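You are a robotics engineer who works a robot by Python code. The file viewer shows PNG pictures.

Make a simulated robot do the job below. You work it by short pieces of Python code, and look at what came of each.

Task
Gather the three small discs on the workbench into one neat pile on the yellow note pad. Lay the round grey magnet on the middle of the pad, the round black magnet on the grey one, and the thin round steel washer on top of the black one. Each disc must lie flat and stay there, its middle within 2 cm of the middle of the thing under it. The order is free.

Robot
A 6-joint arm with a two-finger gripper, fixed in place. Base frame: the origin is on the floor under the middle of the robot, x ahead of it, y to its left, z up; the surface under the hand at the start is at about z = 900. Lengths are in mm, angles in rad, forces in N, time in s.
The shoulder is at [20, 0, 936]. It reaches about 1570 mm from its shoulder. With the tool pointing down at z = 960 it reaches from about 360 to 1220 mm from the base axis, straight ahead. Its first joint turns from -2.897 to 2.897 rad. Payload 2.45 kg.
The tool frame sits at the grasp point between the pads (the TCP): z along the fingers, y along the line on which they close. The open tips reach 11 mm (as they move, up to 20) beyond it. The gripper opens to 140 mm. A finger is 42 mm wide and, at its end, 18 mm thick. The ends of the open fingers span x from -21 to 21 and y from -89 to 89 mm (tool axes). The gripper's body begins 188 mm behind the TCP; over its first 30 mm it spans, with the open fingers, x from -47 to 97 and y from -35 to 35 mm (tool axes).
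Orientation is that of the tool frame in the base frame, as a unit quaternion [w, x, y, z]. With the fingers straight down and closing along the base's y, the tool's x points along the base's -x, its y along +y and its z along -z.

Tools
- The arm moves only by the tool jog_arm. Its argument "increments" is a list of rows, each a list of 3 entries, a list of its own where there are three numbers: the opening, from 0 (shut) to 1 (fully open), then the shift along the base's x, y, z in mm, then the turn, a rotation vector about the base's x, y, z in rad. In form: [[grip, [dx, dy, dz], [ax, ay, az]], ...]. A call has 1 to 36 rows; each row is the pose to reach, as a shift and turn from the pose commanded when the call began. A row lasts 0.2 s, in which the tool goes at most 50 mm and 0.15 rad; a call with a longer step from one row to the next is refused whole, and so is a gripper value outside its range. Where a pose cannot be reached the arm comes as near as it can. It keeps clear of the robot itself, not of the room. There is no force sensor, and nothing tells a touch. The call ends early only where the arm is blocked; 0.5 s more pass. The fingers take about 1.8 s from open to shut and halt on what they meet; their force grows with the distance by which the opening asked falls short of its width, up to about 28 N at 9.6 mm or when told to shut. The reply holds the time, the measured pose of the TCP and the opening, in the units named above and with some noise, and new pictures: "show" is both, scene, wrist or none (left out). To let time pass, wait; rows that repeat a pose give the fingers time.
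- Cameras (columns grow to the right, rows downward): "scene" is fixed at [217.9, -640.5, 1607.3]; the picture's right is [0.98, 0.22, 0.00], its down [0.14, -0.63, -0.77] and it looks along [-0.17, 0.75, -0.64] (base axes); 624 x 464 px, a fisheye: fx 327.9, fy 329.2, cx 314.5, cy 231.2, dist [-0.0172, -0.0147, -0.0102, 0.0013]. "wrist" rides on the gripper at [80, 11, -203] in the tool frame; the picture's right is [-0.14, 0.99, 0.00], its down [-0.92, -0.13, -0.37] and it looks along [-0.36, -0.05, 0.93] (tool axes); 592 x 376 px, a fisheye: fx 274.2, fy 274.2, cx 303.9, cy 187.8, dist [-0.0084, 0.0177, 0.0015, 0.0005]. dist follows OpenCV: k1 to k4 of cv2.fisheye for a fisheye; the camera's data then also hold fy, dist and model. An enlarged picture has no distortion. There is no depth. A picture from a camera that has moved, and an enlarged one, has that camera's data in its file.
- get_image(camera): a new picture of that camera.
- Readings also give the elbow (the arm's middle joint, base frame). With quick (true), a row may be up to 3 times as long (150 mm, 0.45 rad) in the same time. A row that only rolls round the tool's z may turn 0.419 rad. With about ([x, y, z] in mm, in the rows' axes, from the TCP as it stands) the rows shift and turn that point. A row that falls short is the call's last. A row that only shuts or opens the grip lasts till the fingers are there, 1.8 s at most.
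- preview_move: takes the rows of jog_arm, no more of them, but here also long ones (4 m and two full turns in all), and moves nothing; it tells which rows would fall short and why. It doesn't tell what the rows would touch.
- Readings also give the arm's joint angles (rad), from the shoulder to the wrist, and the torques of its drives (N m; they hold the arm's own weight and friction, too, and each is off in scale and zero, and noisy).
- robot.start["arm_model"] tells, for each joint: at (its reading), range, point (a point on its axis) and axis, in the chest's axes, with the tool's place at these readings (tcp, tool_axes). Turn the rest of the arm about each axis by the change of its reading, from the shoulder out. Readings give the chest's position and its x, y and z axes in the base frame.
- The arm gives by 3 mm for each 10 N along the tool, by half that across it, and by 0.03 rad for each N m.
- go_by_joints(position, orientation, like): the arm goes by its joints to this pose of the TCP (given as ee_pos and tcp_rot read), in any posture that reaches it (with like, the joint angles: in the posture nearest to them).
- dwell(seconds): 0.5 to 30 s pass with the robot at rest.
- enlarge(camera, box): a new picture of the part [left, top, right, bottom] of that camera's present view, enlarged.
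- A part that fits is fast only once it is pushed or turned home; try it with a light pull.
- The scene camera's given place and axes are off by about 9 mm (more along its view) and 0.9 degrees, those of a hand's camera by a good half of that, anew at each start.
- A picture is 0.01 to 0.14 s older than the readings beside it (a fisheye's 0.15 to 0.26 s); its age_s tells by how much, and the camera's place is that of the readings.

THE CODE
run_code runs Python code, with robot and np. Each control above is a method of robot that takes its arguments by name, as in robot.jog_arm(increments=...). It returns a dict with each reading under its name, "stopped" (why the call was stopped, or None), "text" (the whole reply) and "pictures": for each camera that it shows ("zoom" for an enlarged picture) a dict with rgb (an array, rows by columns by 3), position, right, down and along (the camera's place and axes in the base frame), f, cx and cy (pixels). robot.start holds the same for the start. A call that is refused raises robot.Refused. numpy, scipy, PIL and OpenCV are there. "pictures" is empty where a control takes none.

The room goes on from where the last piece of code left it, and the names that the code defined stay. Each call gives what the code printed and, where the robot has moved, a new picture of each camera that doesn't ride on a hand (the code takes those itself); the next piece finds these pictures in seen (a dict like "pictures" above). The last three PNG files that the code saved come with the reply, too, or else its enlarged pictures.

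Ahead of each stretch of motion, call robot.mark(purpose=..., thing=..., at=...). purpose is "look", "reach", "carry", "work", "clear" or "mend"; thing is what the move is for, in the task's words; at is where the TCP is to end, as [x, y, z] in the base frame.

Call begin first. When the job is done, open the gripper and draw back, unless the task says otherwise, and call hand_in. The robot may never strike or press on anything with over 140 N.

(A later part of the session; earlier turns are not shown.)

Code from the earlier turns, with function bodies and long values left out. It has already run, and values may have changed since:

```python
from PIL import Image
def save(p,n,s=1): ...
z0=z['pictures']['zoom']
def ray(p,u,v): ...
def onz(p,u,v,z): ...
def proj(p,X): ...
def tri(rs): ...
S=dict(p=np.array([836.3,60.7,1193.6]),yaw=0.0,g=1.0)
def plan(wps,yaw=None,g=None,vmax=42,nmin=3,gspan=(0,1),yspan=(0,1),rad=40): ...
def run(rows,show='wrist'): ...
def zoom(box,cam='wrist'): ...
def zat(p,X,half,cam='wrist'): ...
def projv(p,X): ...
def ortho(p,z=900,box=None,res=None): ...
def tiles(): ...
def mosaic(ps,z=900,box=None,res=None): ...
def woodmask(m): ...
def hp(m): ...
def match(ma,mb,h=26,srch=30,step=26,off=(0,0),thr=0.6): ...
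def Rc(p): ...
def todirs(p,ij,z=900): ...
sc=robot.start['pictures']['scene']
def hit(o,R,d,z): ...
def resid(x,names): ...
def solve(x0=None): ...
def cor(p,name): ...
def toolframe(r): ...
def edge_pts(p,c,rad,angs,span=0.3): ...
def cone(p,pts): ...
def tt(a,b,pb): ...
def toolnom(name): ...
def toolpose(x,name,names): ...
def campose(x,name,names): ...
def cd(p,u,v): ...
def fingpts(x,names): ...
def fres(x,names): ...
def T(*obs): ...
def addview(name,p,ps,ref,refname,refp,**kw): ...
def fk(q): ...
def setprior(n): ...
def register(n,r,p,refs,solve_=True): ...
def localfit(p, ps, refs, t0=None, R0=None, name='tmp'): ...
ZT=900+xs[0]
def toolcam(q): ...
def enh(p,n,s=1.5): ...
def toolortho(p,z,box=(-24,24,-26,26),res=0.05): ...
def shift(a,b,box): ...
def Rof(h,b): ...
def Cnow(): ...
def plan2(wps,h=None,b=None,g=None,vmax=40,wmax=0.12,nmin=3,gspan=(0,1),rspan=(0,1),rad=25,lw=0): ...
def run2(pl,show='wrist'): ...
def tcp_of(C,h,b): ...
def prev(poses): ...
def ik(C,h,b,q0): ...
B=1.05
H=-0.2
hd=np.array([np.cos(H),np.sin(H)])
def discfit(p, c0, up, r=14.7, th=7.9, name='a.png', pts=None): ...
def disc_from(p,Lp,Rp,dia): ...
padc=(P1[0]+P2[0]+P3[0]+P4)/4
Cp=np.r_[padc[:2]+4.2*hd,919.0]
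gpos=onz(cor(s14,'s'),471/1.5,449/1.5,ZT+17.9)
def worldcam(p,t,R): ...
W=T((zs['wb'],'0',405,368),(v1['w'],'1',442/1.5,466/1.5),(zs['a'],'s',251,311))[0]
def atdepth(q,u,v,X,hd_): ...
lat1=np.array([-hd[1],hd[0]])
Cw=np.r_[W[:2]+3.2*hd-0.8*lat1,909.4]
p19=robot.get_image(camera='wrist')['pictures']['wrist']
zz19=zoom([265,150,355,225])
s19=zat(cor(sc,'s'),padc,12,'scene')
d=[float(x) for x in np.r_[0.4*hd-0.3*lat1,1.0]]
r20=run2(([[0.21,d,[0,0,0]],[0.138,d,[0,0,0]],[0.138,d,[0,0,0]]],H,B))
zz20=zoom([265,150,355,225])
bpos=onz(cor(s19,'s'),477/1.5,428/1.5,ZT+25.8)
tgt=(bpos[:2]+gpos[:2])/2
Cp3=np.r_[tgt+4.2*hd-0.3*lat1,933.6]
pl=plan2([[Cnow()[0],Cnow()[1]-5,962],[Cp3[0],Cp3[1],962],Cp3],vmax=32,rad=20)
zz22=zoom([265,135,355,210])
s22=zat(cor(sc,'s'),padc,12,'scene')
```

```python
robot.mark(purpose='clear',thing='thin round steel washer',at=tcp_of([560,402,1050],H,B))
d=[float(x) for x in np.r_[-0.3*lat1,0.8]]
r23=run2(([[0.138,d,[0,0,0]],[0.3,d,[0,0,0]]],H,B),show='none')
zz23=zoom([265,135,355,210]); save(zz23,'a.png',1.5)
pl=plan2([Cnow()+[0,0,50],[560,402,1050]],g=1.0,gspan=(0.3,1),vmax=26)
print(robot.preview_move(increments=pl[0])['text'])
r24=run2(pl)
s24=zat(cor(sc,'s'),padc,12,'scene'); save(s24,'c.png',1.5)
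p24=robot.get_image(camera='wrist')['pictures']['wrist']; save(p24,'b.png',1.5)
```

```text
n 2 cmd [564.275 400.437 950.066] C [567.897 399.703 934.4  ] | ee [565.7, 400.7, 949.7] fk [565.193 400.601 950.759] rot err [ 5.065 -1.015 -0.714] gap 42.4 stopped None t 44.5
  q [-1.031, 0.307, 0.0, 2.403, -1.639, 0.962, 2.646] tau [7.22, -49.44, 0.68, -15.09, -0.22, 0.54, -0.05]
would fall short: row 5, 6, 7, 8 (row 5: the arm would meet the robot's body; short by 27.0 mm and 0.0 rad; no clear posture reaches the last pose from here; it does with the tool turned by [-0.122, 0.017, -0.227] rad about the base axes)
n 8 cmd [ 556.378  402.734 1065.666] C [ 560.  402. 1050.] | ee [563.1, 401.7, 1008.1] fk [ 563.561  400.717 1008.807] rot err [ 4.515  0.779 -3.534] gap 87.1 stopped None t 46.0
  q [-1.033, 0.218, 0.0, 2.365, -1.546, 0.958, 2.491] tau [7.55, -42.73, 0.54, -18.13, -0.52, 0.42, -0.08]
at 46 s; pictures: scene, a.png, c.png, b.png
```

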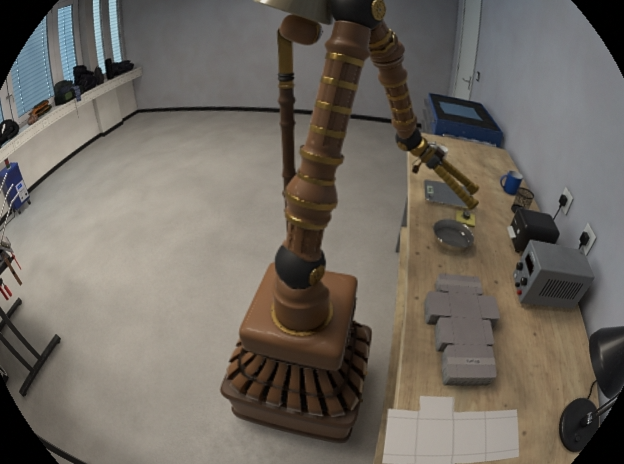

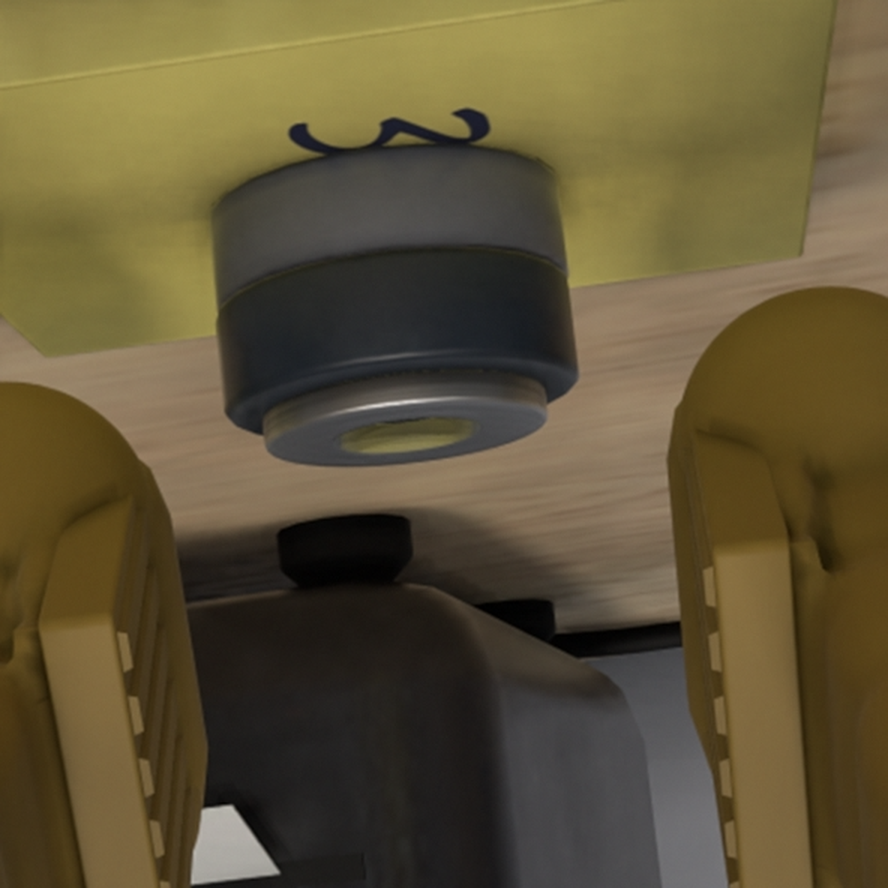

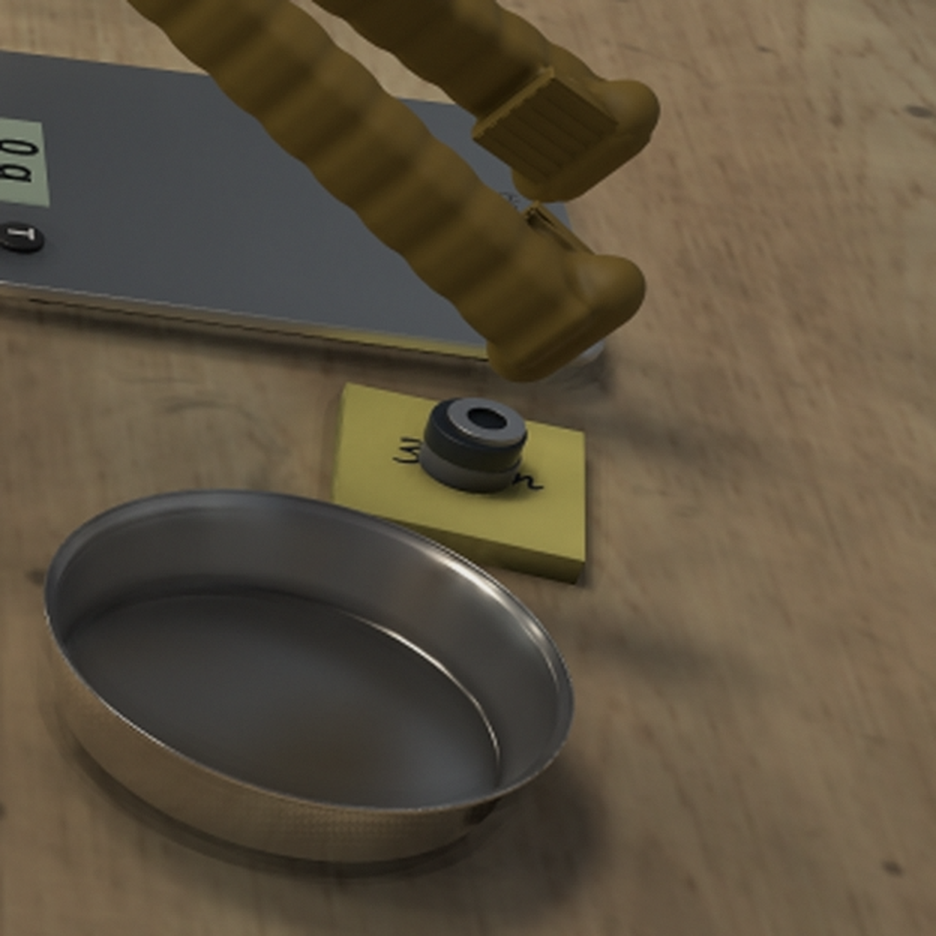

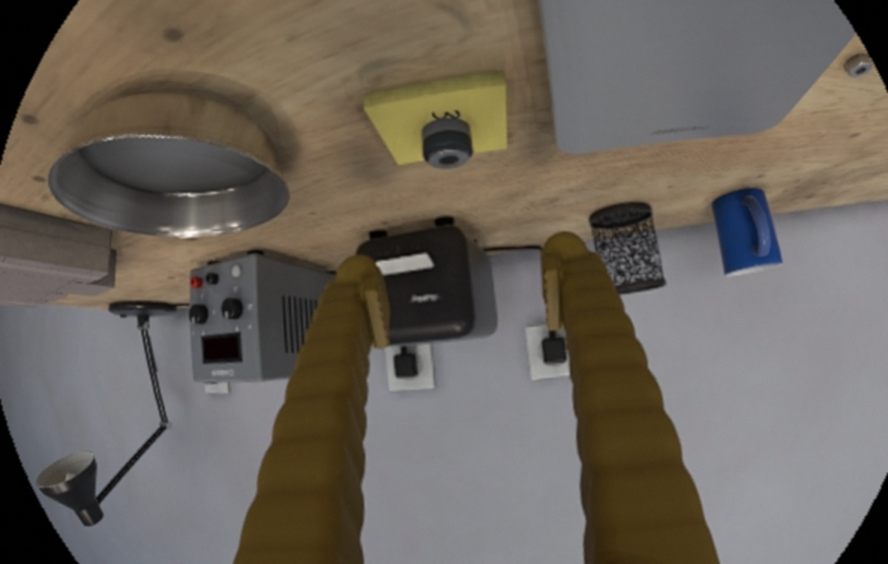

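```python
print(r24['text'])
c=cor(s24,'s')
wpos=onz(c,486/1.5,420/1.5,ZT+28.3); print('washer',wpos,wpos-bpos)
save(zoom([272,60,326,120]),'a.png',1.5)
S['p']=(np.array(r24['ee_pos'])+fk(r24['joint angles'])[0])/2; S['g']=r24['finger_gap']/140
pl=plan2([[660,420,1100]],b=0.75,h=-0.05,g=1.0,vmax=30)
print(len(pl[0]),robot.preview_move(increments=pl[0])['text'])
print(ik([660,420,1100],-0.05,0.75,r24['joint angles']))
```

```text
t: 46.0
ee_pos: [563.1, 401.7, 1008.1]
tcp_rot: [0.498, 0.089, 0.861, -0.049]
finger_gap: 87.1
joint angles: [-1.033, 0.218, 0.0, 2.365, -1.546, 0.958, 2.491]
joint torques: [7.55, -42.73, 0.54, -18.13, -0.52, 0.42, -0.08]
elbow: [122.7, 170.2, 1607.8]
out of reach, approached as far as the arm can: row 5 (row 5: the arm would meet the robot's body; short by 25.0 mm and 0.0 rad)
joints allow a turn about the tool's z of: [0.524, -5.411]
chest position: [-0.5, 0.5, 936.0]
chest axes: [[1.0, 0.0, 0.0], [0.0, 1.0, -0.0001], [0.0, 0.0001, 1.0]]
washer [565.954 403.234 928.663] [2.261 1.643 2.5  ]
9 would fall short: row 1, 2, 3, 4, 5, 6, 7, 8, 9 (row 1: the arm would meet the robot's body; short by 4.0 mm and 0.0 rad; another posture of the arm reaches the last pose)
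[-0.794  0.112  0.     2.07  -0.983  0.659  1.559]
at 46 s; pictures: scene, a.png
```

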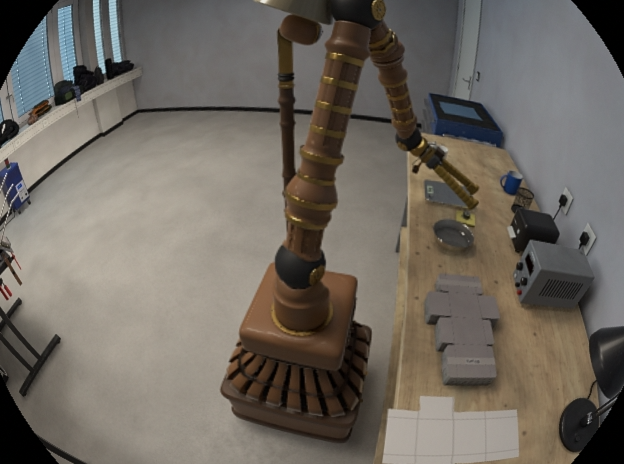

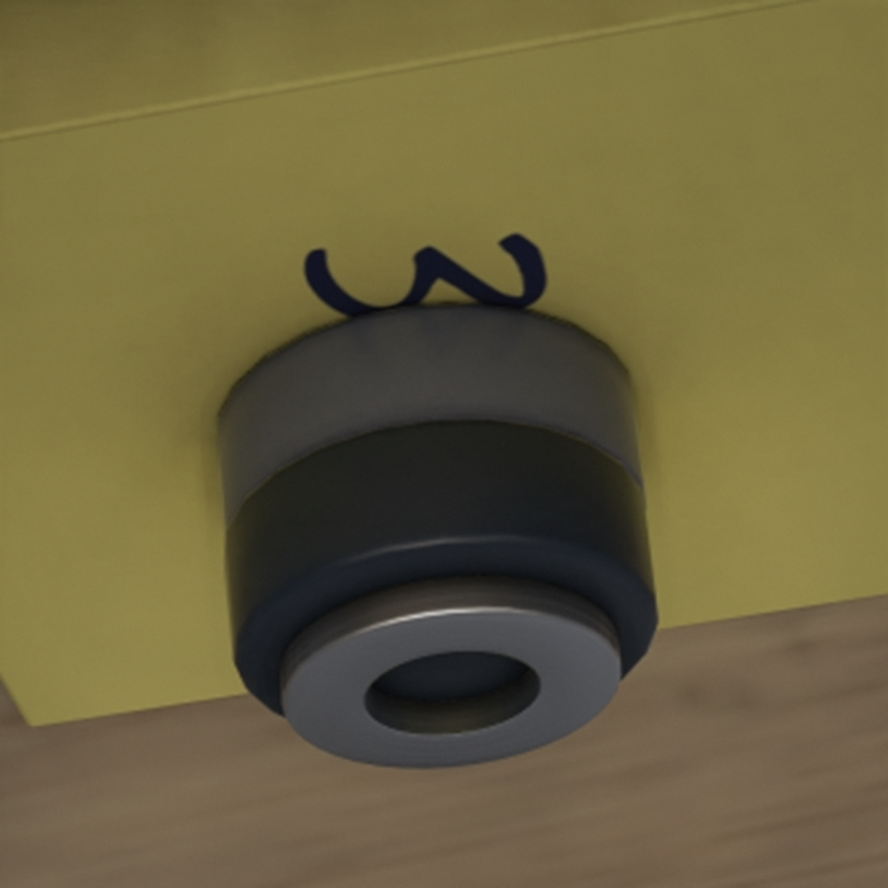

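```python
tg=[650,570,1060]
for k in np.linspace(0,1,5): print(ik(Cnow()*(1-k)+k*np.array(tg),H,B,r24['joint angles']))
pl=plan2([tg],g=1.0,vmax=38); pv=robot.preview_move(increments=pl[0])['text']; print(len(pl[0]),pv)
if pv.startswith('every row'):
    robot.mark(purpose='clear',thing='thin round steel washer',at=tcp_of(tg,H,B))
    r25=run2(pl)
    s25=zat(cor(sc,'s'),padc,12,'scene'); save(s25,'a.png',1.5)
    z25=zoom([410,130,550,260],'scene'); Image.fromarray(np.hstack([z0['rgb'],z25['rgb']])).save('b.png')
    print(onz(cor(s25,'s'),486/1.5,420/1.5,ZT+28.3))
```

```text
[-1.034  0.219  0.     2.365 -1.546  0.959  2.486]
[-1.041  0.247  0.     2.271 -1.495  0.966  2.406]
[-1.046  0.279  0.     2.175 -1.447  0.976  2.329]
[-1.051  0.313  0.     2.077 -1.402  0.989  2.254]
[-1.055  0.351  0.     1.975 -1.358  1.004  2.179]
9 every row is in reach
n 9 cmd [ 646.378  570.734 1075.666] C [ 650.  570. 1060.] | ee [645.8, 569.2, 1076.3] fk [ 646.585  571.171 1076.159] rot err [-2.373  1.47  -7.523] gap 140.0 stopped None t 48.0
  q [-1.056, 0.353, 0.0, 1.97, -1.351, 1.009, 2.175] tau [7.68, -62.95, 0.88, -23.86, -0.63, -0.03, -0.15]
[565.954 403.234 928.663]
at 48 s; pictures: scene, a.png, b.png
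```

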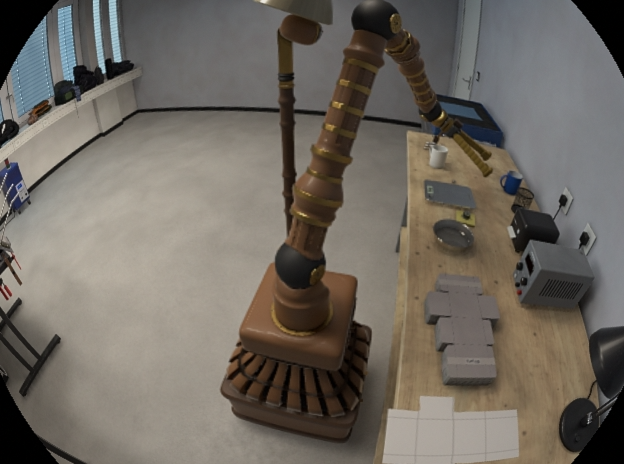

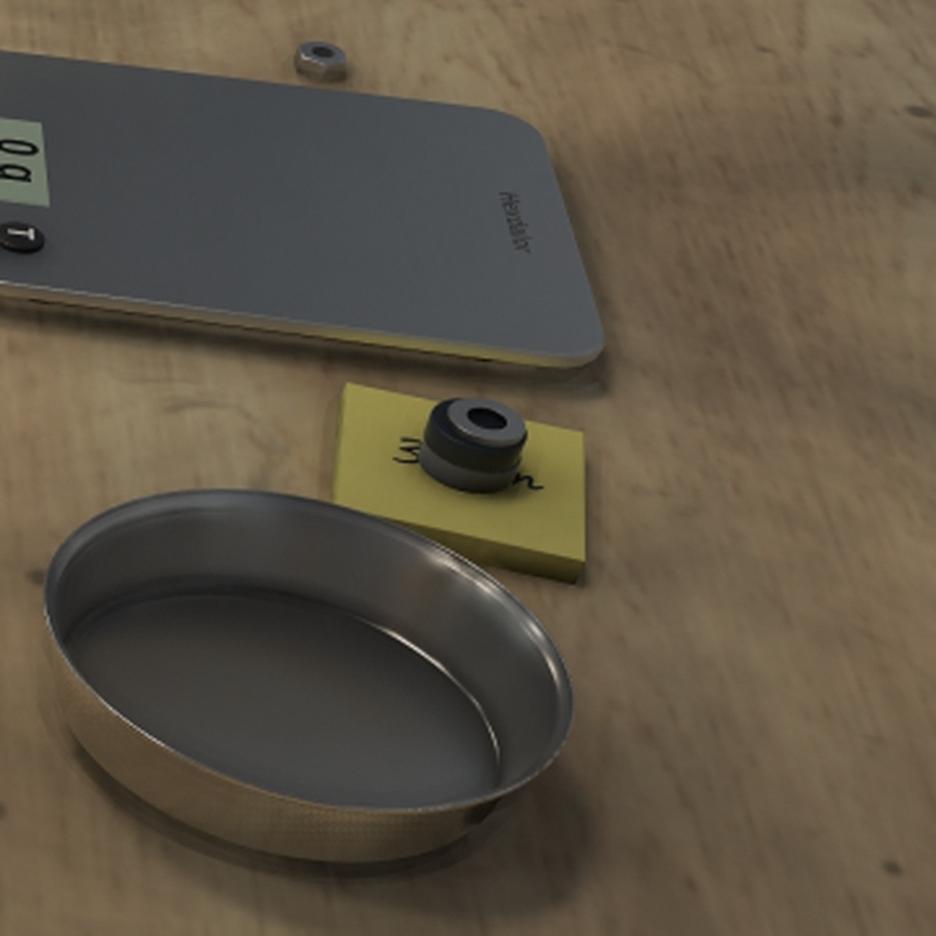

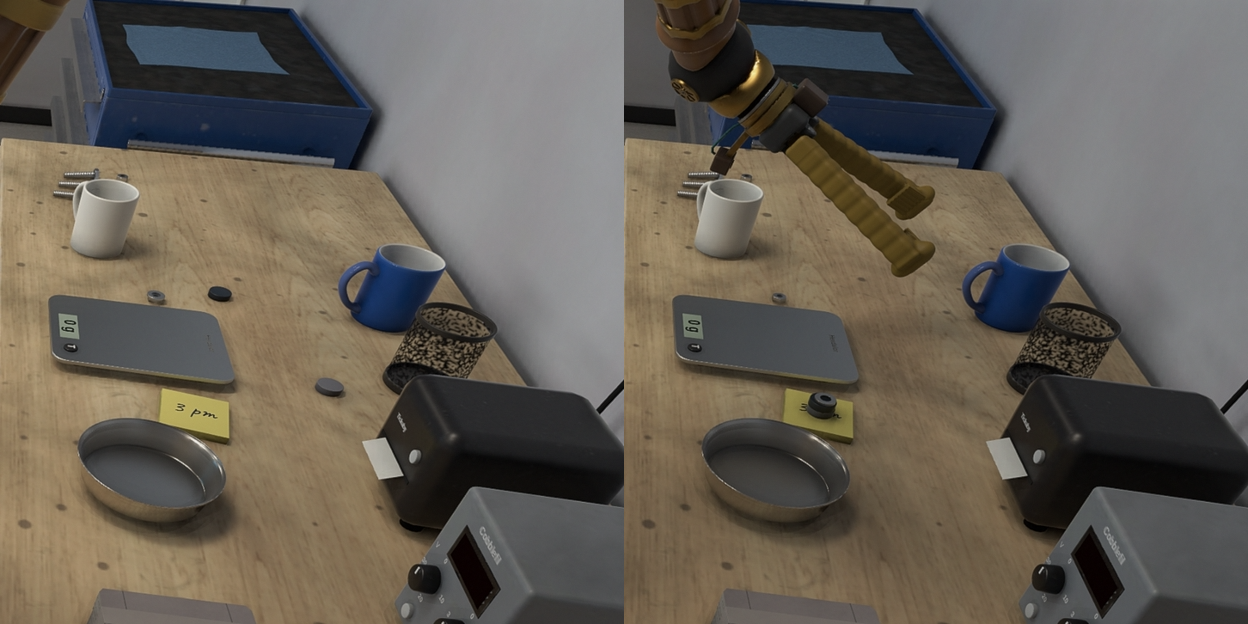

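Request:
hand_in()

```text
Handed in.
```

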